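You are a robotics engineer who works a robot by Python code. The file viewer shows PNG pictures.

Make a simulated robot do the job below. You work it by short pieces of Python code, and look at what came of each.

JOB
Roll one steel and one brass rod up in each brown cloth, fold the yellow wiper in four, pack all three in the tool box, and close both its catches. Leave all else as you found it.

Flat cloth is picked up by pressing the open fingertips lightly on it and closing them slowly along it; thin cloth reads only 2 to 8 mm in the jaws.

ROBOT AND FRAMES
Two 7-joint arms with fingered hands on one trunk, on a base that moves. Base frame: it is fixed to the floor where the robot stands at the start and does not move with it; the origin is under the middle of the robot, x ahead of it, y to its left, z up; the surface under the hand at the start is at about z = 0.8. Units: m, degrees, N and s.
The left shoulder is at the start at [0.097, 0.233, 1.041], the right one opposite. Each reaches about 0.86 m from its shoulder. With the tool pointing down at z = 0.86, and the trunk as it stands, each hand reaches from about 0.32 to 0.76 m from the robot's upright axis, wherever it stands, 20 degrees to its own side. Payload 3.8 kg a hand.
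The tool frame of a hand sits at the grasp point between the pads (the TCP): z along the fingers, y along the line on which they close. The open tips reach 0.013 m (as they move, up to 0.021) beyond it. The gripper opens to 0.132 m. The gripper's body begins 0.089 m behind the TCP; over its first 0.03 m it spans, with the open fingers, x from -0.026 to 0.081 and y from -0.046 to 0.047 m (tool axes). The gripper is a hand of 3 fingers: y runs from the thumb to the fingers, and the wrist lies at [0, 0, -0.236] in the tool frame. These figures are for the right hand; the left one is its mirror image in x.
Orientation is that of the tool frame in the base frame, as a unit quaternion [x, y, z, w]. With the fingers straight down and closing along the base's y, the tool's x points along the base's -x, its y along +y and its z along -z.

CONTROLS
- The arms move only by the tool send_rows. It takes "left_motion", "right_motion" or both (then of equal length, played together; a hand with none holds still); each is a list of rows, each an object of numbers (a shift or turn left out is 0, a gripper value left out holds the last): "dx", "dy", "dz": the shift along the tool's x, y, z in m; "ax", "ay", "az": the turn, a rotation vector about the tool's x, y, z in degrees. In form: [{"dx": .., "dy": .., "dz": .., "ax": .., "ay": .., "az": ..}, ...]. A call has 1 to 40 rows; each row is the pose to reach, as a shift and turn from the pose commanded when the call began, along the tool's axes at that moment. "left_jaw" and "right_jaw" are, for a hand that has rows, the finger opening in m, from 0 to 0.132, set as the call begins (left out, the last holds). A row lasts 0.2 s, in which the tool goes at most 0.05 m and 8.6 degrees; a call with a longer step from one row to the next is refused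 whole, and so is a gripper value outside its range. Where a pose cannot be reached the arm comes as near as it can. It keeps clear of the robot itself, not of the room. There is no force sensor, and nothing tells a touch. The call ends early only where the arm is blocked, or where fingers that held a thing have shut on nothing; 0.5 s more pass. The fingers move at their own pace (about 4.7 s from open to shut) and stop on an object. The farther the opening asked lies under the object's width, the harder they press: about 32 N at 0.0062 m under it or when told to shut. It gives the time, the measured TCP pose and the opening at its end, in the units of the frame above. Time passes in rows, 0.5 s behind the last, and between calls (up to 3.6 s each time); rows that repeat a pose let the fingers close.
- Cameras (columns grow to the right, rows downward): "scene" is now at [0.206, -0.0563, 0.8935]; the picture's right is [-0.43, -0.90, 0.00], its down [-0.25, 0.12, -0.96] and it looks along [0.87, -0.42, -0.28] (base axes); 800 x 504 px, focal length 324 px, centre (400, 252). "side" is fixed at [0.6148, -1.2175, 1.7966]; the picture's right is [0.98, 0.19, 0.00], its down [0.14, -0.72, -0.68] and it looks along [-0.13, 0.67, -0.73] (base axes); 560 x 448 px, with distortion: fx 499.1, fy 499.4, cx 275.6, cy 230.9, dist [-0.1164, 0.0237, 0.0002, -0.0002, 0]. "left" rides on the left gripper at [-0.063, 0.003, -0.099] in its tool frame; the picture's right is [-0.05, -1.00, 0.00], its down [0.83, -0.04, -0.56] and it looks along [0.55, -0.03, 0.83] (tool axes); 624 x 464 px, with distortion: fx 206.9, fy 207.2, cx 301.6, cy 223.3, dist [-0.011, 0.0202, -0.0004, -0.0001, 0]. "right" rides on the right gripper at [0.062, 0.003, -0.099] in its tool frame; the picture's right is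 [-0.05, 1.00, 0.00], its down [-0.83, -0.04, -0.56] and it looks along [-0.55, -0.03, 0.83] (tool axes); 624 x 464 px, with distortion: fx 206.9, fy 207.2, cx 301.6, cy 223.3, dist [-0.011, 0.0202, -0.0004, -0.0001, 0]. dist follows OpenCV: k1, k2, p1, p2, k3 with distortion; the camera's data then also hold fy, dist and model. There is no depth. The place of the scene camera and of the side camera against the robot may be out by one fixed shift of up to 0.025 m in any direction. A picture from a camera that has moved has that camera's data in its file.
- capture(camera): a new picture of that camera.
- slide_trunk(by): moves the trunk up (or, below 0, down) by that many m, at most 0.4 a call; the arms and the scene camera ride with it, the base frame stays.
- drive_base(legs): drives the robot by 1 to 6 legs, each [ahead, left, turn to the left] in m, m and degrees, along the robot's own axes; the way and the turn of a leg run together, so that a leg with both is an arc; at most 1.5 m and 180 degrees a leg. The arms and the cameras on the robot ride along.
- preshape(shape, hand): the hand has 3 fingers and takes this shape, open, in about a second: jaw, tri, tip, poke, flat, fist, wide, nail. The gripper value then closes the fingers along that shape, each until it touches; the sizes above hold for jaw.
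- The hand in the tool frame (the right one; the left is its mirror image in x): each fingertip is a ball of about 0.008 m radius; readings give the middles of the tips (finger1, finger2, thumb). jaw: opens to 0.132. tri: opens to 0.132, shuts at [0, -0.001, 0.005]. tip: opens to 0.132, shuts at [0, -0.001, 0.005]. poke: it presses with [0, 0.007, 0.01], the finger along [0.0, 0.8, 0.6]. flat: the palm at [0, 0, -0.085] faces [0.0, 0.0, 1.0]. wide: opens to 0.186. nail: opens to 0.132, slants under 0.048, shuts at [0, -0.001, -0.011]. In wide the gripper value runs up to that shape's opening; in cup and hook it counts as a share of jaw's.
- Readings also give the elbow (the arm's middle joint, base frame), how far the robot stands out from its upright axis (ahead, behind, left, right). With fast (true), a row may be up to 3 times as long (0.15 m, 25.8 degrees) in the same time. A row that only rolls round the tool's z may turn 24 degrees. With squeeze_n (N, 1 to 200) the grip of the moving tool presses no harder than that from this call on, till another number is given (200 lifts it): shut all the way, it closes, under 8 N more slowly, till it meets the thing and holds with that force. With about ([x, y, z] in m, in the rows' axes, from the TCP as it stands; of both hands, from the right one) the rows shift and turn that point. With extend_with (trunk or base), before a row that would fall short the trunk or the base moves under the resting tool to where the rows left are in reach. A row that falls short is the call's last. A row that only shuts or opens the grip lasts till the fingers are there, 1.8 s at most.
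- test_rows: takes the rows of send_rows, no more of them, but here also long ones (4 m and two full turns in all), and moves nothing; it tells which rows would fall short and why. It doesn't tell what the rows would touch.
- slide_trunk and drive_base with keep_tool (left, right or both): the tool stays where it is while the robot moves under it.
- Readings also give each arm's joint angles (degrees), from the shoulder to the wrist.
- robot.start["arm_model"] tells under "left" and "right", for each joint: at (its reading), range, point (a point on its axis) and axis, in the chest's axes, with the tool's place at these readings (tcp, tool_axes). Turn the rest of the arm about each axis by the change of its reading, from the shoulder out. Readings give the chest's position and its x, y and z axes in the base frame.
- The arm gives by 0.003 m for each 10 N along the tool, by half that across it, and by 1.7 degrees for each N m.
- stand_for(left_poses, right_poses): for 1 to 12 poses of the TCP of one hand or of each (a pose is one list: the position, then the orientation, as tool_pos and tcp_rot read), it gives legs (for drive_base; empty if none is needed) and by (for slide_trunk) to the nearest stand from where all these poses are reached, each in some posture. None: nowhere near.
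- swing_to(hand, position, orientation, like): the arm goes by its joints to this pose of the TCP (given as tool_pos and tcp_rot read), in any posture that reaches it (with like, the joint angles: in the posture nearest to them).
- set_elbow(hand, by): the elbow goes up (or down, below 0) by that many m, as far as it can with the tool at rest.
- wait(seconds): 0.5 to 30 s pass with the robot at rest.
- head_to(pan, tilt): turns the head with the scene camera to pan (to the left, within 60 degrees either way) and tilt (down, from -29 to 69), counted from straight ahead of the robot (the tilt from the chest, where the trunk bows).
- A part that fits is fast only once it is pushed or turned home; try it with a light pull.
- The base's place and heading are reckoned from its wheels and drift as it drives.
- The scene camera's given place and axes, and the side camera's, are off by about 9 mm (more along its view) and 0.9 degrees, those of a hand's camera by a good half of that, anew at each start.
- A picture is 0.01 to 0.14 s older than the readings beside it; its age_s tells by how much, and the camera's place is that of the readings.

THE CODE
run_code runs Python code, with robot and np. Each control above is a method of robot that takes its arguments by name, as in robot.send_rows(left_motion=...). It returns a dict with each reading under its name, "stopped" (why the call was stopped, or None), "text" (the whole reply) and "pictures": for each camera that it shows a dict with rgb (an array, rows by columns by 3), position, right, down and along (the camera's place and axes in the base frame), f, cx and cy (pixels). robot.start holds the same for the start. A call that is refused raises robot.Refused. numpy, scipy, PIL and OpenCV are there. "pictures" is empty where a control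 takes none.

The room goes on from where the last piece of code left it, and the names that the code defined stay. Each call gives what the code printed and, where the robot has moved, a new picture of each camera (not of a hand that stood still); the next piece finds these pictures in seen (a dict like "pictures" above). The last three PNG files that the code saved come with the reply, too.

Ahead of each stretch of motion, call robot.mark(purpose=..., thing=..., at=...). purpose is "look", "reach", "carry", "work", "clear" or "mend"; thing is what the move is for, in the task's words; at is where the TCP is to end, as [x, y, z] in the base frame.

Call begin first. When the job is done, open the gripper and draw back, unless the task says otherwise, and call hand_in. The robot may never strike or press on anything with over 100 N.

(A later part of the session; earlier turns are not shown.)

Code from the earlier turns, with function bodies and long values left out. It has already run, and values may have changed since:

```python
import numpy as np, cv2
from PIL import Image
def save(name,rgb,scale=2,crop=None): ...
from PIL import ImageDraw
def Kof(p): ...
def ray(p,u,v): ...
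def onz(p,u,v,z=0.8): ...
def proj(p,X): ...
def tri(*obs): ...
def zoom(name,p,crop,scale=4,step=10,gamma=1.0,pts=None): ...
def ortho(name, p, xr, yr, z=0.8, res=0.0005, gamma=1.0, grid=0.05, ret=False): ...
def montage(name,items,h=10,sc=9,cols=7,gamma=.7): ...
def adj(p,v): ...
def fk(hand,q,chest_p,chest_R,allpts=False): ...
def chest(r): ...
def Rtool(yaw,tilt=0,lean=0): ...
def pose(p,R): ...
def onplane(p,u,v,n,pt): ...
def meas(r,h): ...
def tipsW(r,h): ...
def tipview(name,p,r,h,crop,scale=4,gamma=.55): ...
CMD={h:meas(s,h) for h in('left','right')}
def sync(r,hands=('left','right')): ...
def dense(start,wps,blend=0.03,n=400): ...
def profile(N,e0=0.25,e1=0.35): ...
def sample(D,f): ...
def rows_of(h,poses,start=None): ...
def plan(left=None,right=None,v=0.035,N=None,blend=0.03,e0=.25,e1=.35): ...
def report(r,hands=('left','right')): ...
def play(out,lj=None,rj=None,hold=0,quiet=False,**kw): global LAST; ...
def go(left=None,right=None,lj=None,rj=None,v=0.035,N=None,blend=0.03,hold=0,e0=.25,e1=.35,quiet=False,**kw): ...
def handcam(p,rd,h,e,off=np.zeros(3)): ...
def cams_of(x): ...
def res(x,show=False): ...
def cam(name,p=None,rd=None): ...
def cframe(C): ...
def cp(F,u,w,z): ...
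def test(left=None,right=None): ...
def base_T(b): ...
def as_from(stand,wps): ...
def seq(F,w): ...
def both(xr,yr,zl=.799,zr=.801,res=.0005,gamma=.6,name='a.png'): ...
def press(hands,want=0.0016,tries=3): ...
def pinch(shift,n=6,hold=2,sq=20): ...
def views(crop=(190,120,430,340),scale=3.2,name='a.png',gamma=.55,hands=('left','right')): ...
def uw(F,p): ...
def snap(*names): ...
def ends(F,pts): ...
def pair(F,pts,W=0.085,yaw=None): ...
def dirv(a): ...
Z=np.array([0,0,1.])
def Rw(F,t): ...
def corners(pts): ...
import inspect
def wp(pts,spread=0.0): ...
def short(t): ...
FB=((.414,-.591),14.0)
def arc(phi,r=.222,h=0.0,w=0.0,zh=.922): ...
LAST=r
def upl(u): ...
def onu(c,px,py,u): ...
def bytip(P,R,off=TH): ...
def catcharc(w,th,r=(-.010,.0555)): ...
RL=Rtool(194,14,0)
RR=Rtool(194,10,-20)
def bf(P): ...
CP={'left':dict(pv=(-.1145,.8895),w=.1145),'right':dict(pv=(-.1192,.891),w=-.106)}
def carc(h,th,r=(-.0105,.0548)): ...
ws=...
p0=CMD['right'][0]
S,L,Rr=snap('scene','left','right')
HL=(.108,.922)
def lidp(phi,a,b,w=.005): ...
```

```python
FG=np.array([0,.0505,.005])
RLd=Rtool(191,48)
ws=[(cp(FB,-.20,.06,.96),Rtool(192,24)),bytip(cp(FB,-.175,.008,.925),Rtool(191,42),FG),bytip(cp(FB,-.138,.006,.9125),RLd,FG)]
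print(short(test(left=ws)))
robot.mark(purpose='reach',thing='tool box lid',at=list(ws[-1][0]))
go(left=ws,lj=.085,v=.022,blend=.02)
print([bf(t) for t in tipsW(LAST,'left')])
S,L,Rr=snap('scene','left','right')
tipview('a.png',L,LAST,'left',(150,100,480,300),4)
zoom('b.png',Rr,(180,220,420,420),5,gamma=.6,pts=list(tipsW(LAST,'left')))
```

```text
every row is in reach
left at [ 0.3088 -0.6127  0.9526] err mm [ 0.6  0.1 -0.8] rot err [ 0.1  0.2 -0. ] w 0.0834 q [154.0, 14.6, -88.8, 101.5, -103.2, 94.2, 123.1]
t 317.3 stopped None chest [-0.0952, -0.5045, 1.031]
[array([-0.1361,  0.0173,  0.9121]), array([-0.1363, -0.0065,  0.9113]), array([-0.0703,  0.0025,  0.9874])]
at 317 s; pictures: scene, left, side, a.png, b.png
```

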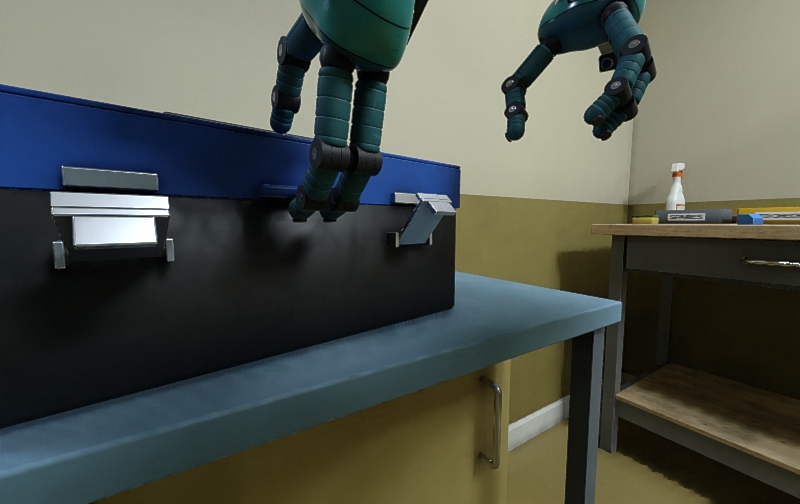

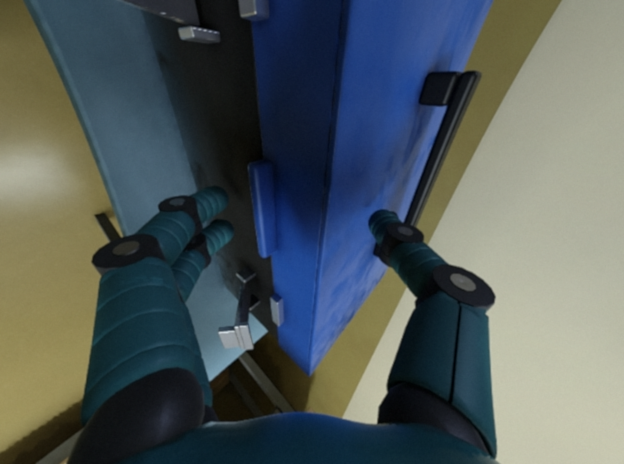

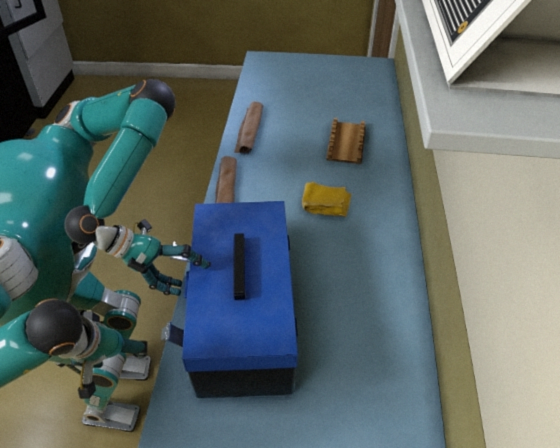

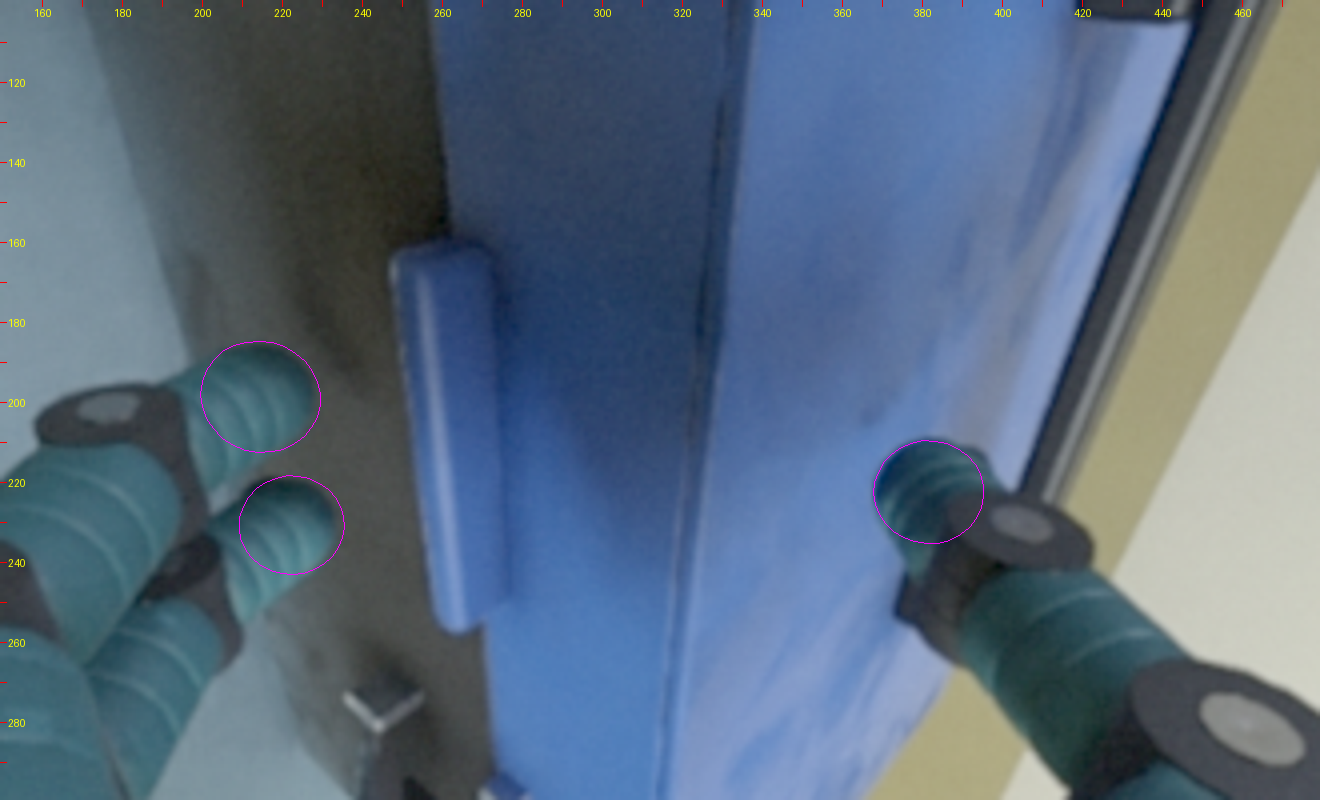

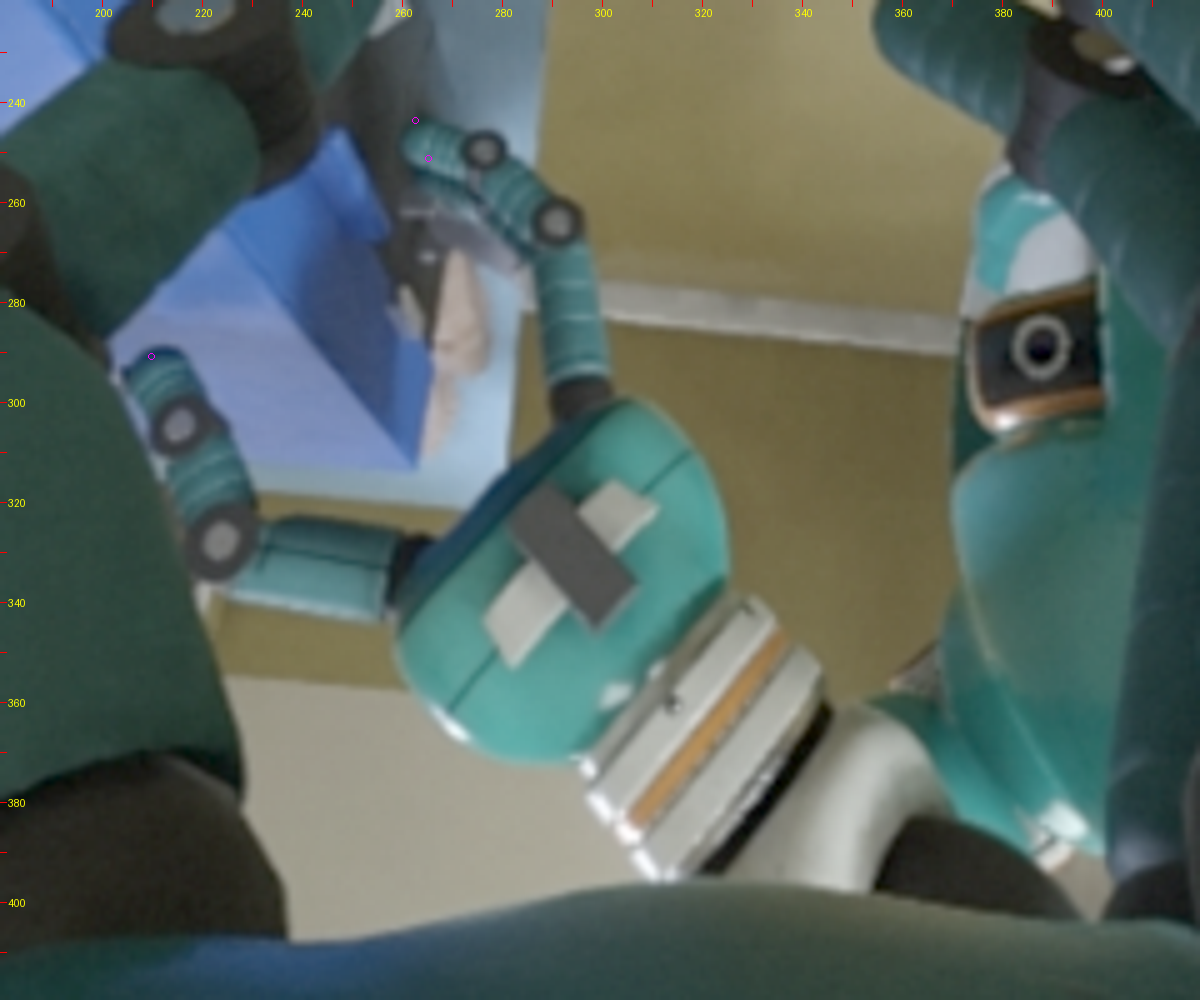

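```python
for k,a,b in(('lipL top front',(263,183),(254.5,165)),('lipL low front',(263,194),(248.5,164)),('lipL top back',(258,186),(270,161)),('brR',(173.5,239),(183,29))):
    q=tri((S,*a),(L,*b));print(k,bf(q[0]),q[1])
print('finger',bf(tri((S,299,210),(L,214,198))[0]))
p,R=meas(LAST,'left')
def intool(c,px,py,x):
    o=np.array(c['position']);rr=ray(c,px,py);d=rr[1] if isinstance(rr,tuple) else rr
    ot=R.T@(o-p);dt=R.T@d;t=(x-ot[0])/dt[0];return np.round(ot+t*dt,4)
for k,q,x in(('fDIP',(176,201),-.022),('fPIP',(125,249),-.023),('tDIP',(405,230),-.0105),('tPIP',(462,282),-.0115)):print(k,intool(L,*q,x))
print(LAST['left_fingertips'])
```

```text
lipL top front [-0.1215  0.0385  0.9339] [0.0005, 0.0005]
lipL low front [-0.12    0.0375  0.9267] [0.0002, 0.0002]
lipL top back [-0.1103  0.0378  0.9328] [0.0002, 0.0002]
brR [-0.1237  0.0909  0.8973] [0.0002, 0.0002]
finger [-0.1381  0.02    0.9156]
fDIP [-0.022   0.0574 -0.0183]
fPIP [-0.023   0.0562 -0.0523]
tDIP [-0.0105 -0.0525 -0.0181]
tPIP [-0.0115 -0.0589 -0.0517]
[[-0.0113, 0.0498, 0.0054], [0.0125, 0.0496, 0.0067], [-0.0001, -0.0507, 0.0041]]
at 317 s; pictures: none, as the robot has not moved
```

```python
HL=(.107,.920)
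def hand2d(f,tilt):
    # f: finger tip (u,z); returns circles (u,z,r,label)
    t=np.radians(tilt);ey=np.array([-np.cos(t),-np.sin(t)]);ez=np.array([np.sin(t),-np.cos(t)])
    o=np.array(f)-.05*ey-.006*ez
    ch={'f':[(.05,.006,.008),(.0574,-.0183,.0095),(.056,-.052,.011),(.025,-.10,.012)],'t':[(-.0507,.004,.008),(-.0525,-.018,.0095),(-.059,-.052,.011),(-.025,-.10,.012)],'p':[(-.03,-.10,.014),(.03,-.10,.014)]}
    C=[]
    for k,c in ch.items():
        for a,b in zip(c[:-1],c[1:]):
            for s in np.linspace(0,1,12):
                y,z,r=np.array(a)*(1-s)+np.array(b)*s;q=o+y*ey+z*ez;C.append((q[0],q[1],r,k))
    return C,o
def lid2d(phi):
    P=[(a,.047) for a in np.linspace(0,.214,80)]+[(.214,b) for b in np.linspace(0,.0485,25)]+[(a,b) for a in np.linspace(.215,.2275,8) for b in(.0025,.011)]+[(a,.08) for a in (.096,.118)]
    f=np.radians(phi);P=np.array(P)
    return np.stack([HL[0]-P[:,0]*np.cos(f)+P[:,1]*np.sin(f),HL[1]+P[:,0]*np.sin(f)+P[:,1]*np.cos(f)],1)
def lid_uz(phi,a,b):
    f=np.radians(phi);return np.array([HL[0]-a*np.cos(f)+b*np.sin(f),HL[1]+a*np.sin(f)+b*np.cos(f)])
def free(f,tilt,phi0):
    C,o=hand2d(f,tilt);A=np.array([c[:3] for c in C])
    def hit(ph):
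        P=lid2d(ph);d=np.linalg.norm(P[:,None]-A[None,:,:2],axis=2)-A[None,:,2]
        i=np.unravel_index(d.argmin(),d.shape);return d.min()<0,C[i[1]][3]
    ph=phi0
    while hit(ph)[0] and ph<phi0+30: ph+=.5
    lo=ph
    while lo>-1 and not hit(lo-.5)[0]: lo-=.5
    hi=ph
    while hi<150 and not hit(hi+.5)[0]: hi+=.5
    return lo,hit(lo-.5)[1],hi,hit(hi+.5)[1]
path=[(0,.2225,-.011,48),(10,.221,-.011,46),(20,.217,-.011,44),(30,.212,-.011,42),(40,.205,-.010,40),(50,.195,-.008,38),(60,.183,-.004,38),(70,.170,.002,40),(80,.157,.010,42),(90,.146,.018,45),(100,.137,.026,47),(110,.130,.03,48)]
im=Image.new('RGB',(1500,760),'white');d=ImageDraw.Draw(im)
for i,(ph,a,b,tl) in enumerate(path):
    f=lid_uz(ph,a,b);fr=free(f,tl,ph);print(ph,np.round(f,3),tl,fr)
    ox,oy=190+(i%4)*370,240+(i//4)*250;sc=600
    X=lambda u,z:(ox+u*sc,oy-(z-.88)*sc)
    for u,z,r,k in hand2d(f,tl)[0]:
        x,y=X(u,z);d.ellipse([x-r*sc,y-r*sc,x+r*sc,y+r*sc],fill=(0,150,150))
    for pp,col in((fr[0],'blue'),(fr[2],'red')):
        for u,z in lid2d(max(pp,0)):x,y=X(u,z);d.ellipse([x-1,y-1,x+1,y+1],fill=col)
    d.rectangle([*X(-.105,.92),*X(.105,.88)],outline='black')
im.save('a.png')
```

```text
0 [-0.116  0.909] 48 (0, 'f', 3.5, 't')
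10 [-0.113  0.948] 46 (9.5, 'f', 16.0, 't')
20 [-0.101  0.984] 44 (19.5, 'f', 28.0, 't')
30 [-0.082  1.016] 42 (29.5, 'f', 39.0, 't')
40 [-0.056  1.044] 40 (39.5, 'f', 49.5, 't')
50 [-0.024  1.064] 38 (49.0, 'f', 60.0, 't')
60 [0.012 1.076] 38 (58.5, 'f', 70.5, 't')
70 [0.051 1.08 ] 40 (67.5, 'f', 89.0, 't')
80 [0.09  1.076] 42 (76.5, 'f', 99.0, 't')
90 [0.125 1.066] 45 (84.5, 'f', 108.5, 't')
100 [0.156 1.05 ] 47 (94.5, 'f', 150.0, 't')
110 [0.18  1.032] 48 (106.0, 'f', 119.5, 't')
at 317 s; pictures: a.png
```

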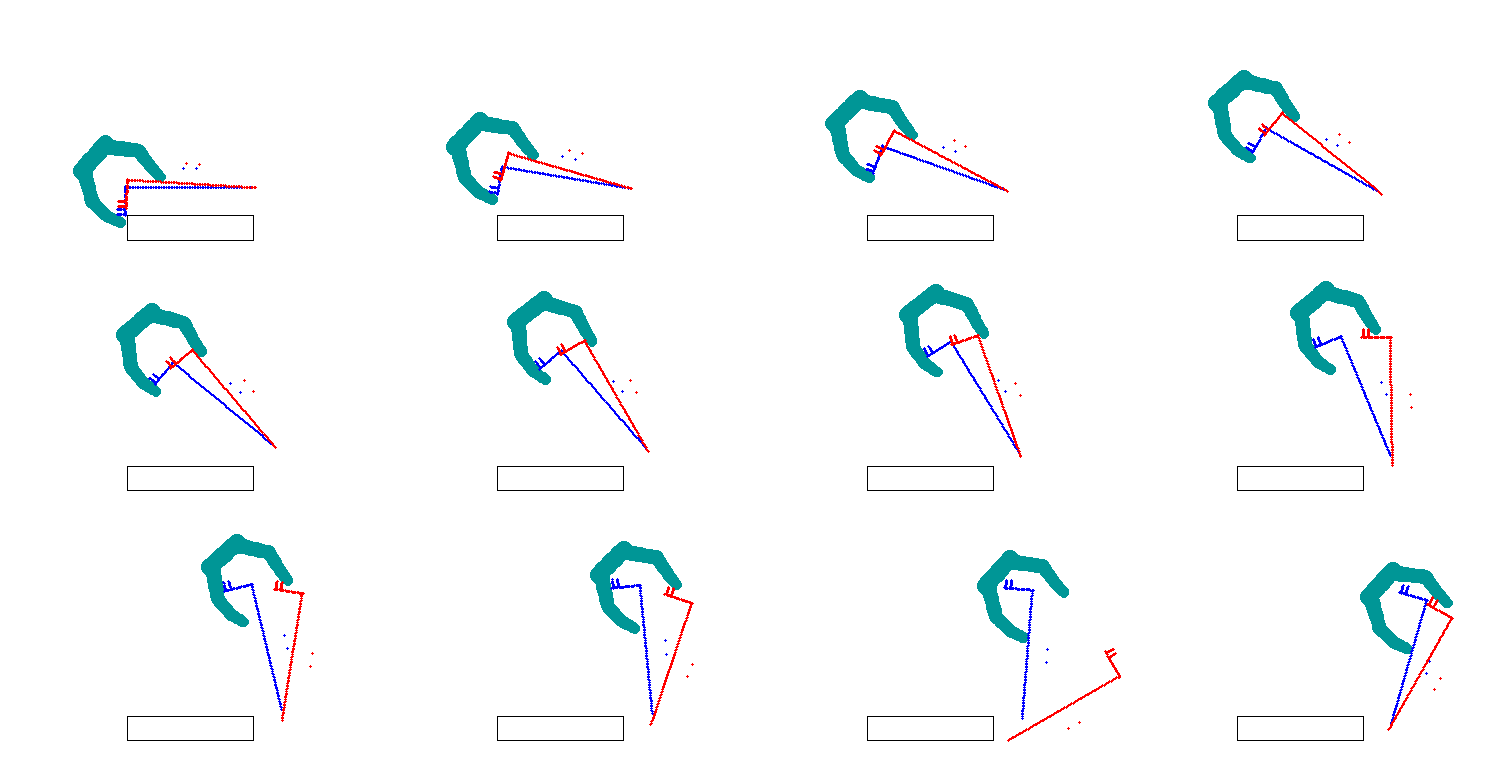

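```python
FG=np.array([0,.05,.006])
def lpose(f,tl,yw=191,w=.006): return bytip(cp(FB,f[0],w,f[1]),Rtool(yw,tl),FG)
robot.mark(purpose='work',thing='tool box lid',at=list(lpose(lid_uz(45,.2,-.009),40)[0]))
ws=[lpose((-.130,.9075),48),lpose((-.1165,.9065),48)]+[lpose(lid_uz(ph,a,b),tl,yw) for ph,a,b,tl,yw in((2,.2225,-.011,48,191),(10,.221,-.011,46,191),(20,.217,-.011,44,190),(30,.212,-.011,42,188),(38,.206,-.010,41,186),(45,.2,-.009,40,185))]
print(short(test(left=ws)))
go(left=ws[:3],v=.008,blend=.004,e1=.9)
go(left=ws[3:],v=.018,blend=.02)
S,L,Rr,D=snap('scene','left','right','side')
```

```text
every row is in reach
left at [ 0.3295 -0.6073  0.9565] err mm [ 0.8  0.3 -1.4] rot err [ 0.1  0.1 -0. ] w 0.0864 q [153.2, 16.2, -89.5, 99.8, -104.4, 92.9, 120.0]
t 319.2 stopped None chest [-0.0951, -0.5045, 1.031]
left at [ 0.4077 -0.592   1.0907] err mm [ 0.4  0.  -1.1] rot err [ 0.  -0.3  0.2] w 0.0837 q [155.6, 24.1, -80.4, 76.6, -95.8, 91.0, 84.1]
t 322.3 stopped None chest [-0.0953, -0.5045, 1.031]
at 322 s; pictures: scene, left, side
```

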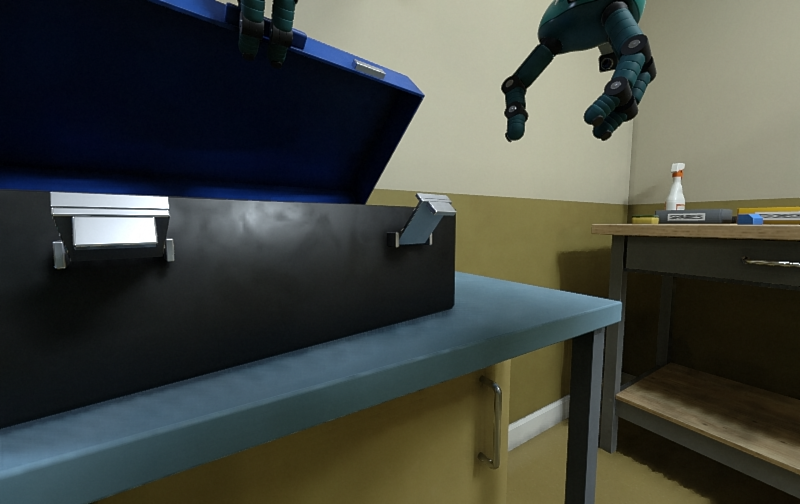

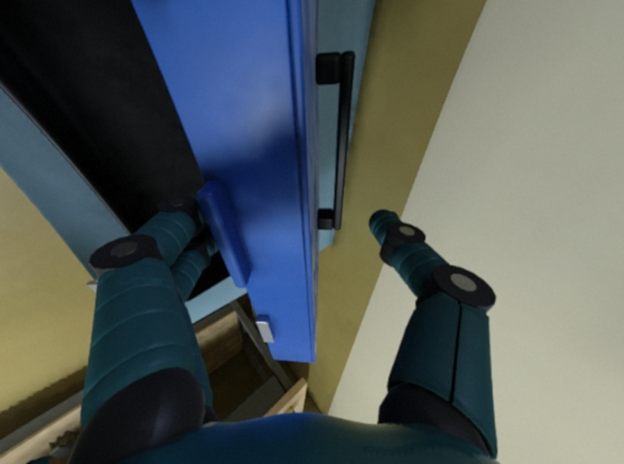

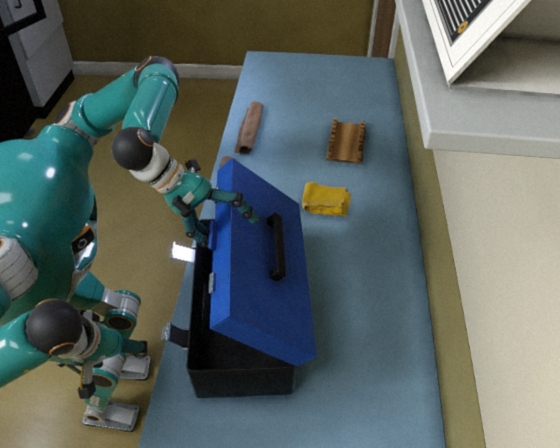

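```python
def cage(phi,tl,Rt=.205):
    t=np.radians(tl);best=None
    for ang in np.arange(phi+10,phi+45,.5):
        a=np.radians(ang);th=np.array([HL[0]-Rt*np.cos(a),HL[1]+Rt*np.sin(a)])
        f=th+.1007*np.array([-np.cos(t),-np.sin(t)])+.002*np.array([np.sin(t),-np.cos(t)])
        fr=free(f,tl,phi)
        if fr[0]>=phi-.3 and fr[2]>fr[0]+2: return f,fr
    return None
CG={}
for ph,tl in((55,38),(65,37),(75,38),(85,41),(95,44),(105,47),(112,48)):
    c=cage(ph,tl);CG[ph]=(c[0],tl);print(ph,tl,np.round(c[0],4),c[1])
ws=[lpose(CG[ph][0],CG[ph][1],yw) for ph,yw in((55,183),(65,181),(75,180),(85,180),(95,180),(105,180),(112,180))]
print(short(test(left=ws)))
```

```text
55 38 [-0.0578  1.0422] (67.0, 't', 150.0, 'f')
65 37 [-0.0253  1.0558] (77.0, 't', 150.0, 'f')
75 38 [0.011  1.0606] (86.5, 't', 150.0, 'f')
85 41 [0.0502 1.0566] (96.0, 't', 150.0, 'f')
95 44 [0.089  1.0466] (105.5, 't', 150.0, 't')
105 47 [0.1264 1.0308] (115.0, 't', 150.0, 't')
112 48 [0.1497 1.0177] (122.0, 't', 150.0, 't')
every row is in reach
at 322 s; pictures: scene, side
```

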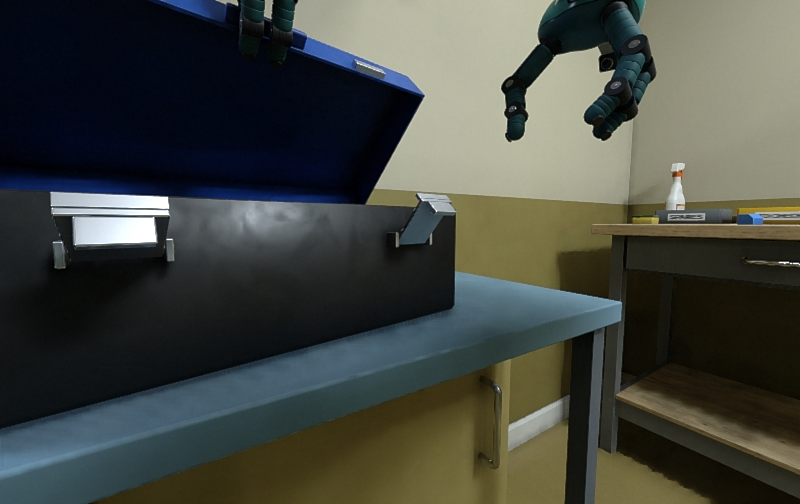

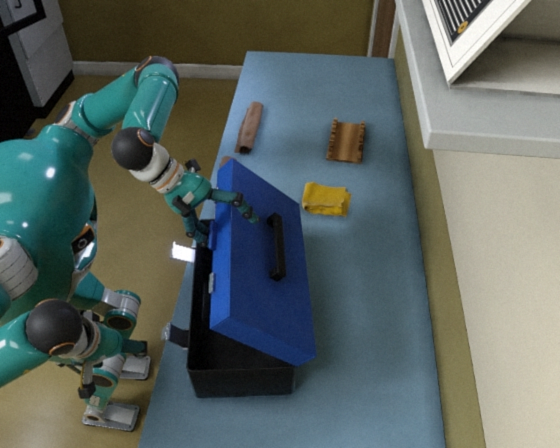

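```python
def cage(phi,tl,Rt=.205):
    t=np.radians(tl)
    for ang in np.arange(phi+19,phi+45,.5):
        a=np.radians(ang);th=np.array([HL[0]-Rt*np.cos(a),HL[1]+Rt*np.sin(a)])
        f=th+.1007*np.array([-np.cos(t),-np.sin(t)])+.002*np.array([np.sin(t),-np.cos(t)])
        fr=free(f,tl,phi)
        if fr[0]>=phi-.3 and fr[1]!='t': return f,fr
CG={}
for ph,tl in((55,38),(65,37),(75,38),(85,41),(95,44),(105,47),(112,48)):
    c=cage(ph,tl);CG[ph]=(c[0],tl);print(ph,tl,np.round(c[0],4),c[1])
ws=[lpose(CG[ph][0],CG[ph][1],yw) for ph,yw in((55,183),(65,181),(75,180),(85,180),(95,180),(105,180),(112,180))]
print(short(test(left=ws)))
im=Image.new('RGB',(1500,560),'white');d=ImageDraw.Draw(im)
for i,(ph,(f,tl)) in enumerate(CG.items()):
    fr=free(f,tl,ph);ox,oy=150+(i%4)*370,260+(i//4)*270;sc=700
    X=lambda u,z:(ox+u*sc,oy-(z-.88)*sc)
    for u,z,r,k in hand2d(f,tl)[0]:
        x,y=X(u,z);d.ellipse([x-r*sc,y-r*sc,x+r*sc,y+r*sc],fill=(0,150,150))
    for pp,col in((fr[0],'blue'),(fr[2],'red')):
        for u,z in lid2d(max(pp,0)):x,y=X(u,z);d.ellipse([x-1,y-1,x+1,y+1],fill=col)
im.save('a.png')
```

```text
55 38 [0.0057 1.0601] (55, 'f', 66.0, 't')
65 37 [0.0421 1.0623] (65, 'f', 75.5, 't')
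75 38 [0.0819 1.0544] (75, 'f', 84.5, 't')
85 41 [0.1091 1.0425] (85, 'p', 90.0, 't')
Traceback (most recent call last):
  File "code108", line 10, in <module>
    c=cage(ph,tl);CG[ph]=(c[0],tl);print(ph,tl,np.round(c[0],4),c[1])
                          ~^^^
TypeError: 'NoneType' object is not subscriptable
at 322 s; pictures: none, as the robot has not moved
```

```python
ws=[lpose(CG[ph][0],CG[ph][1],yw) for ph,yw in((55,184),(65,183),(75,182))]
print(short(test(left=ws)))
robot.mark(purpose='work',thing='tool box lid',at=list(ws[-1][0]))
go(left=ws,v=.016,blend=.03)
S,L,Rr,D=snap('scene','left','right','side')
zoom('a.png',D,(150,110,360,400),3.5,gamma=.6)
```

```text
every row is in reach
left at [ 0.5287 -0.5638  1.0892] err mm [ 1.   0.3 -0.8] rot err [ 0.  -0.   0.2] w 0.0852 q [149.9, 17.6, -81.2, 45.3, -97.0, 82.8, 56.3]
t 324.8 stopped None chest [-0.095, -0.5045, 1.031]
at 325 s; pictures: scene, left, side, a.png
```

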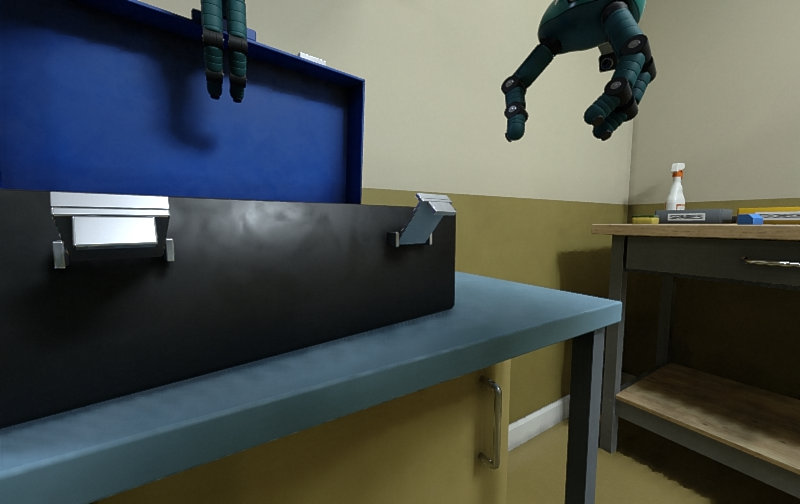

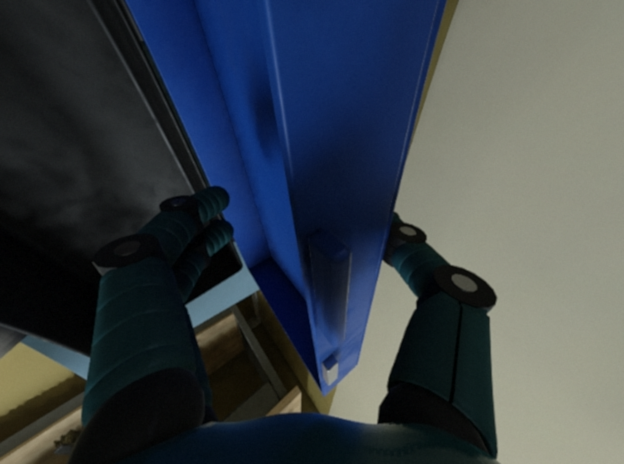

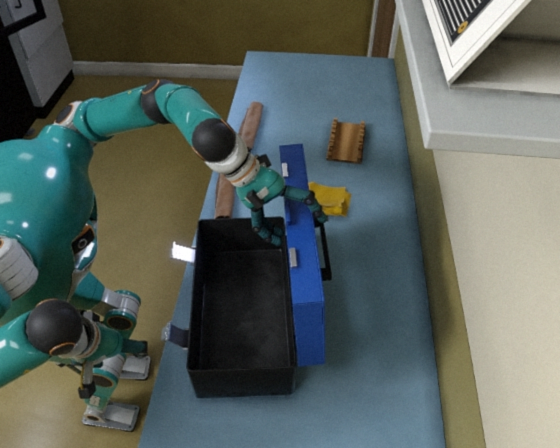

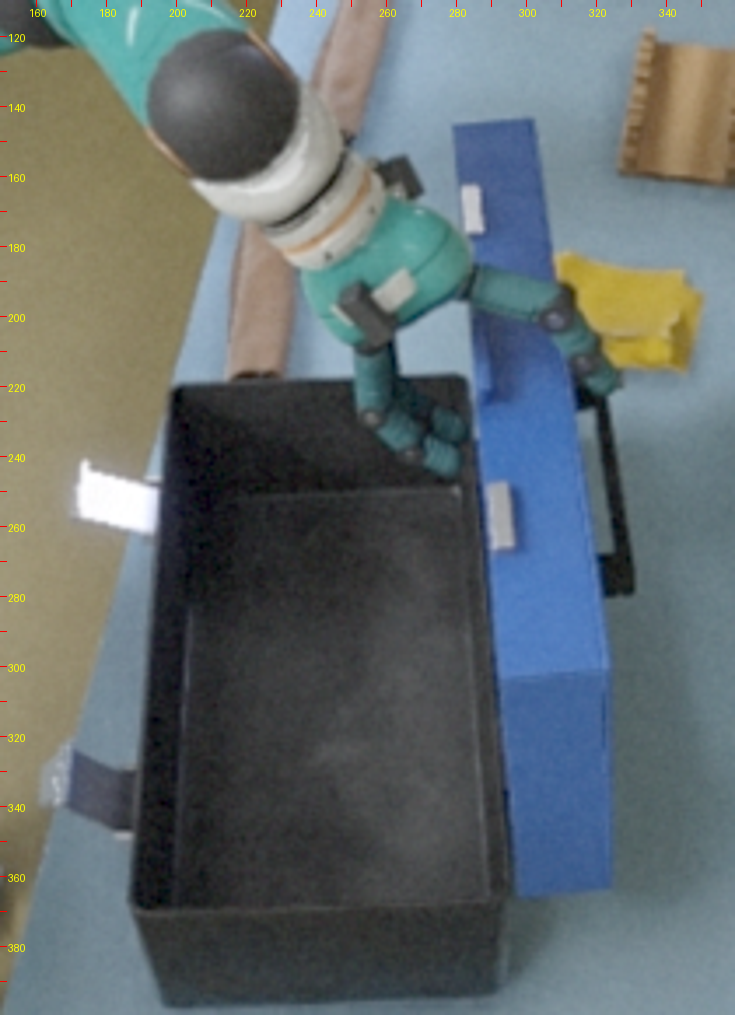

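```python
def thpose(ang,tl,Rt):
    t=np.radians(tl);a=np.radians(ang);th=np.array([HL[0]-Rt*np.cos(a),HL[1]+Rt*np.sin(a)])
    return th+.1007*np.array([-np.cos(t),-np.sin(t)])+.002*np.array([np.sin(t),-np.cos(t)])
th=bf(tipsW(LAST,'left')[2]);print(th,np.hypot(th[0]-HL[0],th[2]-HL[1]),np.degrees(np.arctan2(th[2]-HL[1],HL[0]-th[0])))
for ang,tl in((112,36),(118,36),(124,37),(130,38),(136,39)):
  for Rt in(.206,.211):
    f=thpose(ang,tl,Rt);print(ang,tl,Rt,np.round(f,3),free(f,tl,ang-22),short(test(left=[lpose(f,tl,178,.015)]))[:110])
# the lid's angle now, from its front corner in the scene picture
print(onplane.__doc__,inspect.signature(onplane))
def onw(c,px,py,w):
    o=np.array(c['position']);rr=ray(c,px,py);d=rr[1] if isinstance(rr,tuple) else rr
    p0=cp(FB,0,w,0);n=dirv(FB[1]+90);return bf(o+((p0-o)@n)/(d@n)*d)
q=onw(S,364.5,79,-.1946);q0=onw(S,361,203,-.1946);print(q,q0,np.degrees(np.arctan2(q[2]-q0[2],q0[0]-q[0])))
```

```text
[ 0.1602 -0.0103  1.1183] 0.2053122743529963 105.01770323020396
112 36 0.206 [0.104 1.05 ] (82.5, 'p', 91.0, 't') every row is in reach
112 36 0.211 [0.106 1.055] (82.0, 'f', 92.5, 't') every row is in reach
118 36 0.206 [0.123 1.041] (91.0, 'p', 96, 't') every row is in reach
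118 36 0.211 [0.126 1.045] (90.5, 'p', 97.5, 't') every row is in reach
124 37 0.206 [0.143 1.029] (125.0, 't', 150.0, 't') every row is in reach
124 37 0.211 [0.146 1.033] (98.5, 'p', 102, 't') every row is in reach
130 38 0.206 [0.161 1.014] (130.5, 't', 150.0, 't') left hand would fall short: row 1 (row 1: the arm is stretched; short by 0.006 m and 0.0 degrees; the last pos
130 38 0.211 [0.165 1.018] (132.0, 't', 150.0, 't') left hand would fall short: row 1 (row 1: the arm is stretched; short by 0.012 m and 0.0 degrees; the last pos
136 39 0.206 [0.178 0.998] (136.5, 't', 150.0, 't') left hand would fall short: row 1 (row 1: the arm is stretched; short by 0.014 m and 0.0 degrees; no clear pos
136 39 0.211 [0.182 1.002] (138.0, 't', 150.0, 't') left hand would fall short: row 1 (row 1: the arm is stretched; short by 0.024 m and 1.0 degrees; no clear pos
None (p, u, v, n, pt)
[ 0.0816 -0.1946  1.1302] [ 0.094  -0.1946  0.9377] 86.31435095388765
at 325 s; pictures: scene, side
```

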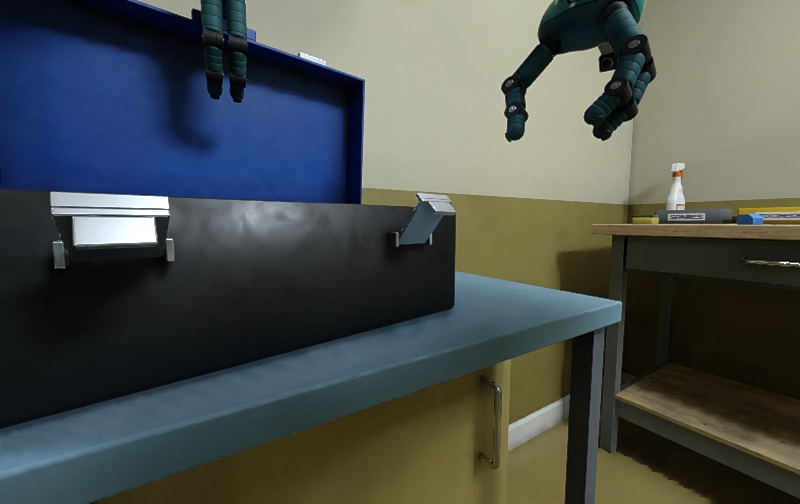

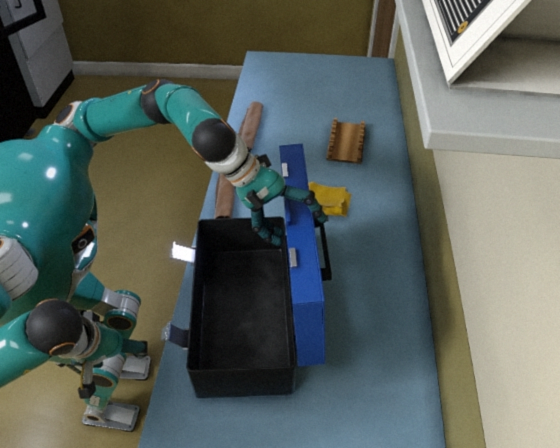

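```python
seq=((110,36,.208,181,.008),(116,35,.211,179,.011),(122,34,.214,177,.014))
for ang,tl,Rt,yw,w in seq: print(free(thpose(ang,tl,Rt),tl,ang-21))
ws=[lpose(thpose(ang,tl,Rt),tl,yw,w) for ang,tl,Rt,yw,w in seq]
t=short(test(left=ws));print(t)
if t.startswith('every'):
    robot.mark(purpose='work',thing='tool box lid',at=list(ws[-1][0]))
    go(left=ws,v=.011,blend=.02)
    S,L,Rr,D=snap('scene','left','right','side')
    zoom('a.png',D,(200,110,400,400),3.5,gamma=.6)
```

```text
(80.0, 'f', 90.0, 't')
(87.0, 'p', 96.0, 't')
(94.5, 'p', 102.0, 't')
left hand would fall short: row 3 (row 3: the arm is stretched; short by 0.02 m and 2.0 degrees; no clear posture reaches the last pose from here; it does with the base 0.1 m ahead and 0.0 to the left; it does with the tool turned by [-2.0, -30.0, 0.0] degrees about the base axes; with extend_with the robot looks for a place from which the rows are in reach)
at 325 s; pictures: scene, side
```

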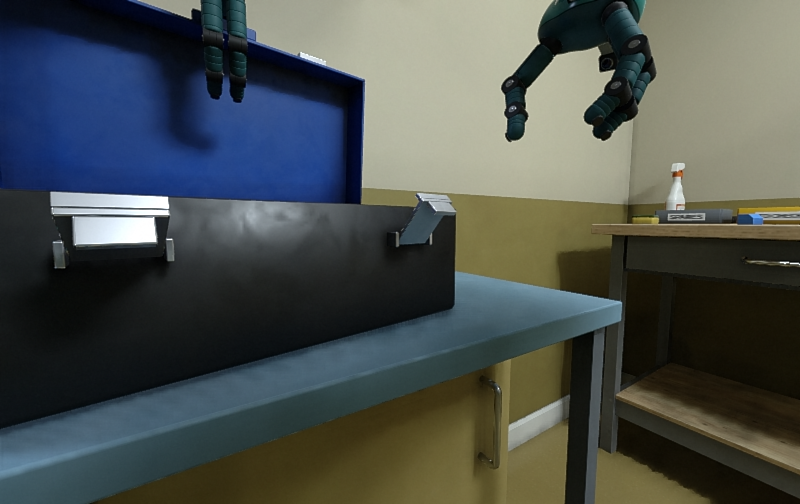

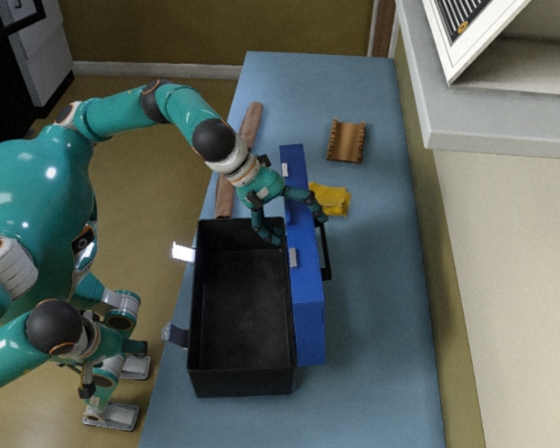

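```python
seq=((110,38,.208,181,.02),(116,38,.211,180,.04),(122,38,.214,180,.06))
for ang,tl,Rt,yw,w in seq: print(free(thpose(ang,tl,Rt),tl,ang-21))
ws=[lpose(thpose(ang,tl,Rt),tl,yw,w) for ang,tl,Rt,yw,w in seq]
t=short(test(left=ws));print(t)
if t.startswith('every'):
    robot.mark(purpose='work',thing='tool box lid',at=list(ws[-1][0]))
    go(left=ws,v=.012,blend=.02)
    S,L,Rr,D=snap('scene','left','right','side')
    zoom('a.png',D,(200,110,400,400),3.5,gamma=.6)
```

```text
(80.0, 'p', 89.5, 't')
(88.5, 'p', 95.5, 't')
(96.0, 'p', 101.5, 't')
every row is in reach
left at [ 0.5744 -0.4992  1.0731] err mm [ 1.2 -0.8 -0.3] rot err [0.3 0.2 0.1] w 0.0855 q [145.2, 23.8, -81.2, 44.5, -97.3, 78.3, 47.2]
t 327.3 stopped None chest [-0.095, -0.5047, 1.031]
at 327 s; pictures: scene, left, side, a.png
```

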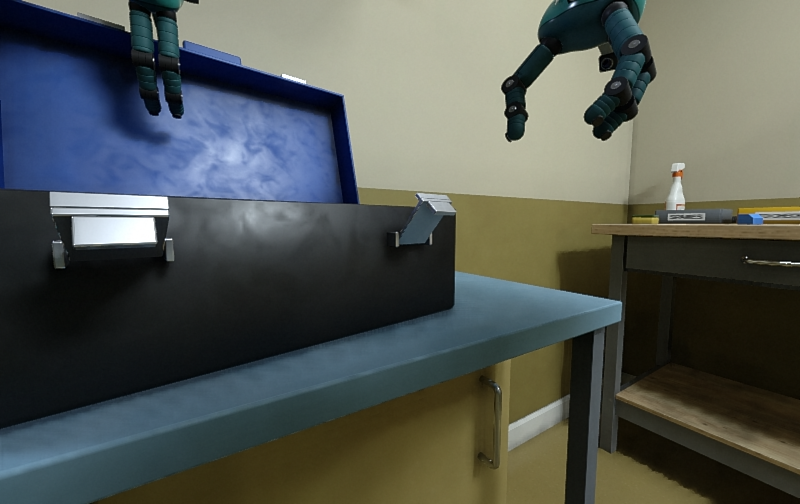

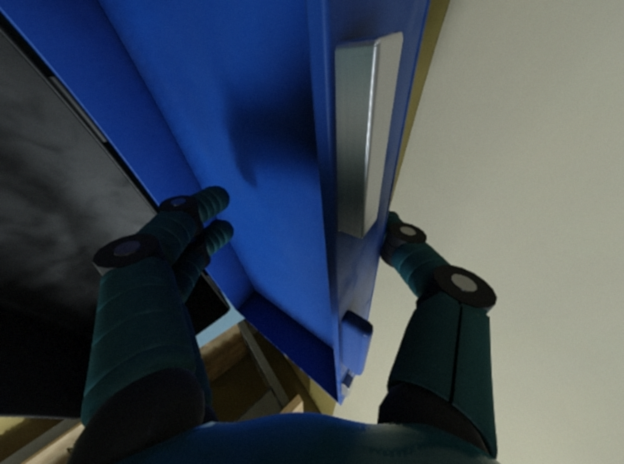

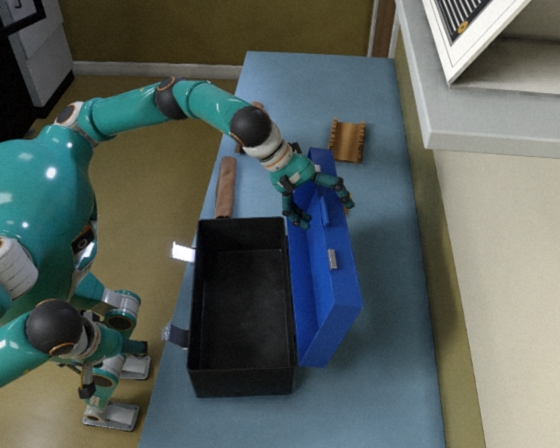

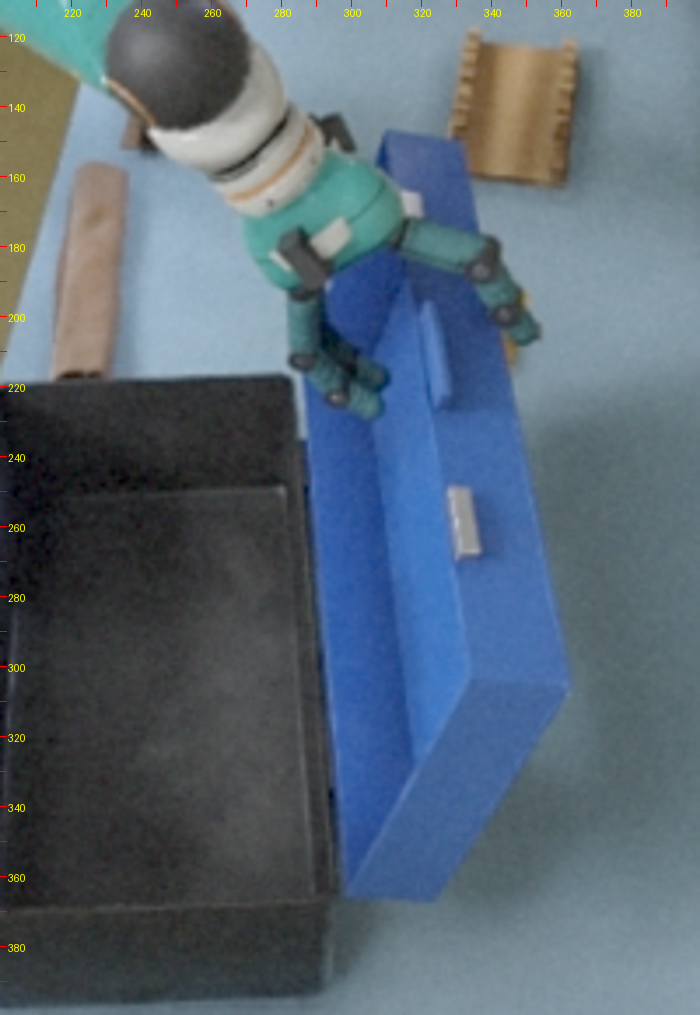

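```python
p0,R0=CMD['left']
robot.mark(purpose='clear',thing='tool box lid',at=list(p0+.006*Z))
play({'left':[(p0+.0012*i*dirv(14)-.0004*i*Z,R0) for i in range(1,6)]},lj=.118)
S,L,Rr,D=snap('scene','left','right','side')
zoom('a.png',D,(200,110,400,400),3.5,gamma=.6)
print([bf(t) for t in tipsW(LAST,'left')])
```

```text
left at [ 0.5791 -0.4976  1.0713] err mm [ 0.  -0.7 -0.1] rot err [0.2 0.1 0.2] w 0.1174 q [144.9, 23.1, -81.2, 42.6, -97.3, 77.9, 46.1]
t 328.7 stopped None chest [-0.0953, -0.5045, 1.031]
[array([0.1378, 0.0745, 1.0263]), array([0.1317, 0.051 , 1.0267]), array([0.2372, 0.0376, 1.1106])]
at 329 s; pictures: scene, left, side, a.png
```

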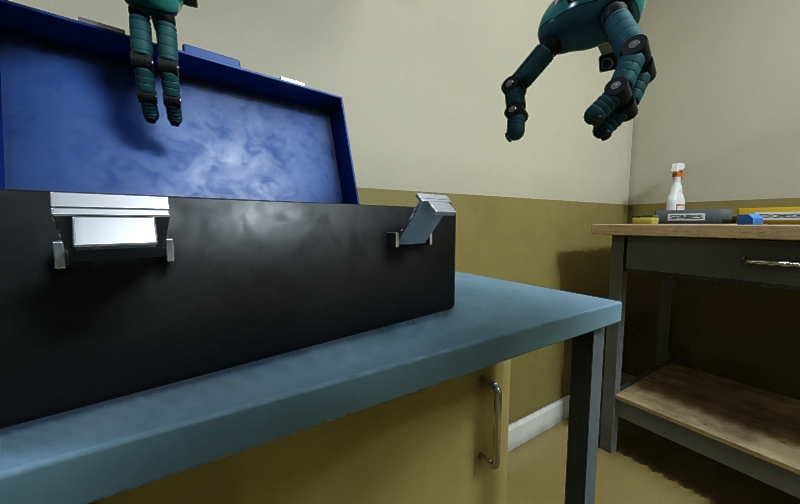

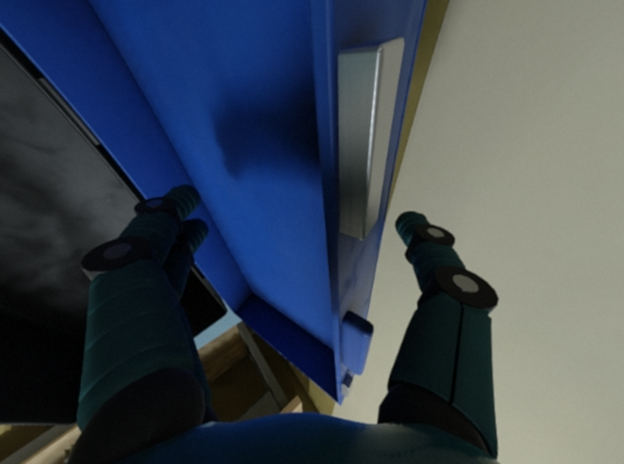

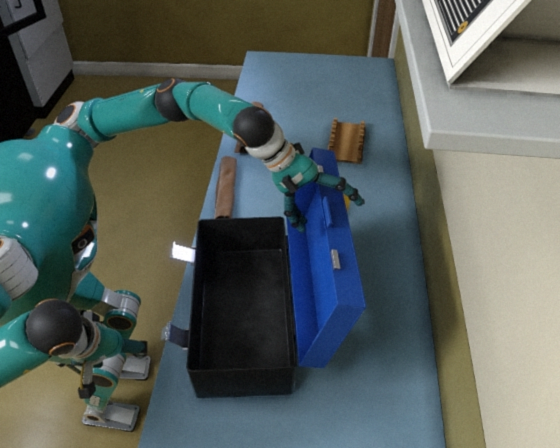

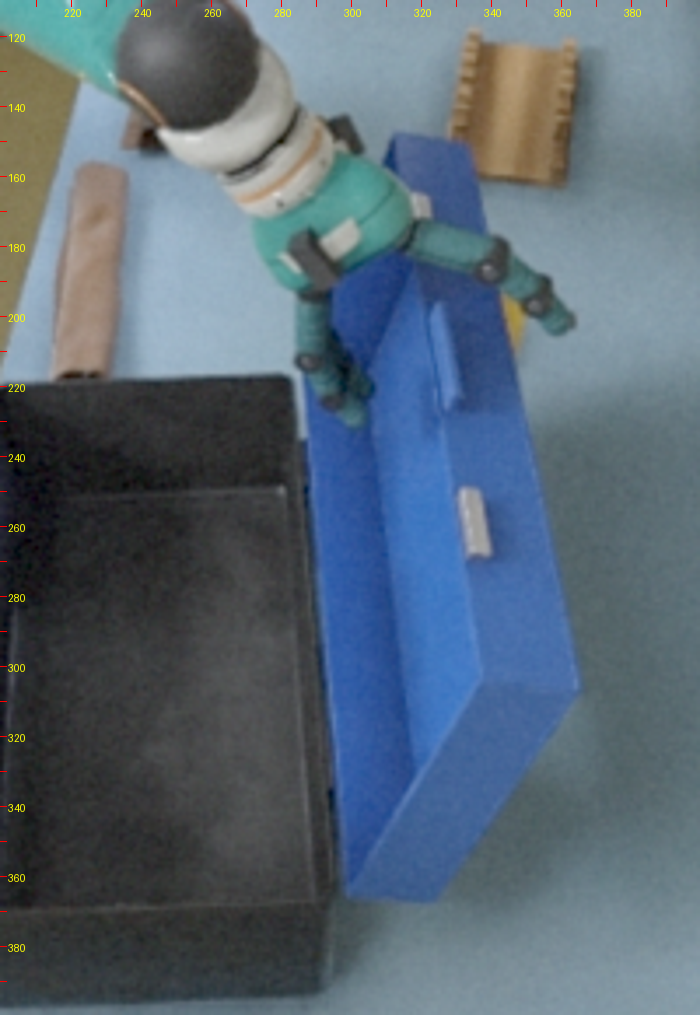

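```python
LIDHOLD=(CMD['left'][0].copy(),CMD['left'][1].copy());STANDC=list(LAST['robot x, y, heading'])
p0,R0=CMD['left'];ed,el=dirv(14),dirv(104)
wl=[(p0-.012*ed+.03*Z+.015*el,Rtool(180,40)),(p0-.07*ed+.058*Z+.04*el,Rtool(180,42)),(p0-.15*ed+.03*Z+.14*el,Rtool(181,30)),((.44,-.21,.98),Rtool(181,8)),((.485,-.188,.885),Rtool(181,0))]
print(short(test(left=wl)))
for w0 in(-.14,-.12,-.10):
    lay=[((.485,-.188,.82),Rtool(181,0)),((.45,-.22,1.06),Rtool(170,0)),(cp(FB,-.03,.05,1.07),Rtool(115,15)),(cp(FB,-.025,w0,.97),Rtool(104,22)),(cp(FB,-.025,w0+.03,.90),Rtool(104,32)),(cp(FB,-.025,w0+.125,.85),Rtool(104,48))]
    print(w0,short(test(left=wl+lay)))
```

```text
every row is in reach
-0.14 left hand would fall short: row 9 (row 9: the arm is stretched; short by 0.006 m and 0.0 degrees; another posture of the arm reaches the last pose; with extend_with the robot looks for a place from which the rows are in reach)
-0.12 every row is in reach
-0.1 every row is in reach
at 329 s; pictures: scene, side
```

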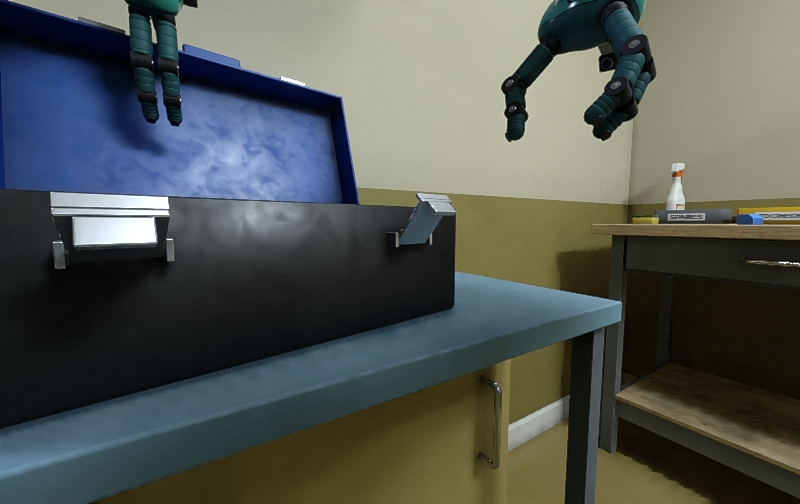

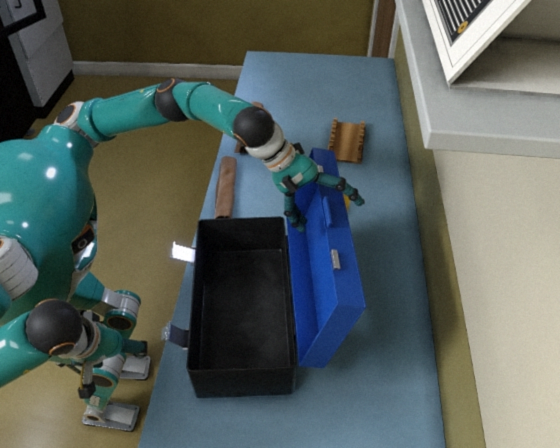

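```python
robot.mark(purpose='reach',thing='yellow wiper',at=list(wl[-1][0]))
go(left=wl,lj=.026,v=.04,blend=.03,e0=.3)
S,L,D=snap('scene','left','side')
ortho('a.png',L,(.44,.65),(-.27,-.06),z=.806,res=.00025,gamma=.7,grid=.025)
print(tipsW(LAST,'left'))
```

```text
left at [ 0.4854 -0.1878  0.885 ] err mm [0.4 0.2 0. ] rot err [ 0.2 -0.2 -0. ] w 0.0267 q [124.2, 56.8, -83.9, 57.9, -78.7, 92.7, 22.9]
t 333.2 stopped None chest [-0.0955, -0.5047, 1.032]
[[ 0.4639 -0.1762  0.8802]
 [ 0.4651 -0.2006  0.8805]
 [ 0.5077 -0.1877  0.8814]]
at 333 s; pictures: scene, left, side, a.png
```

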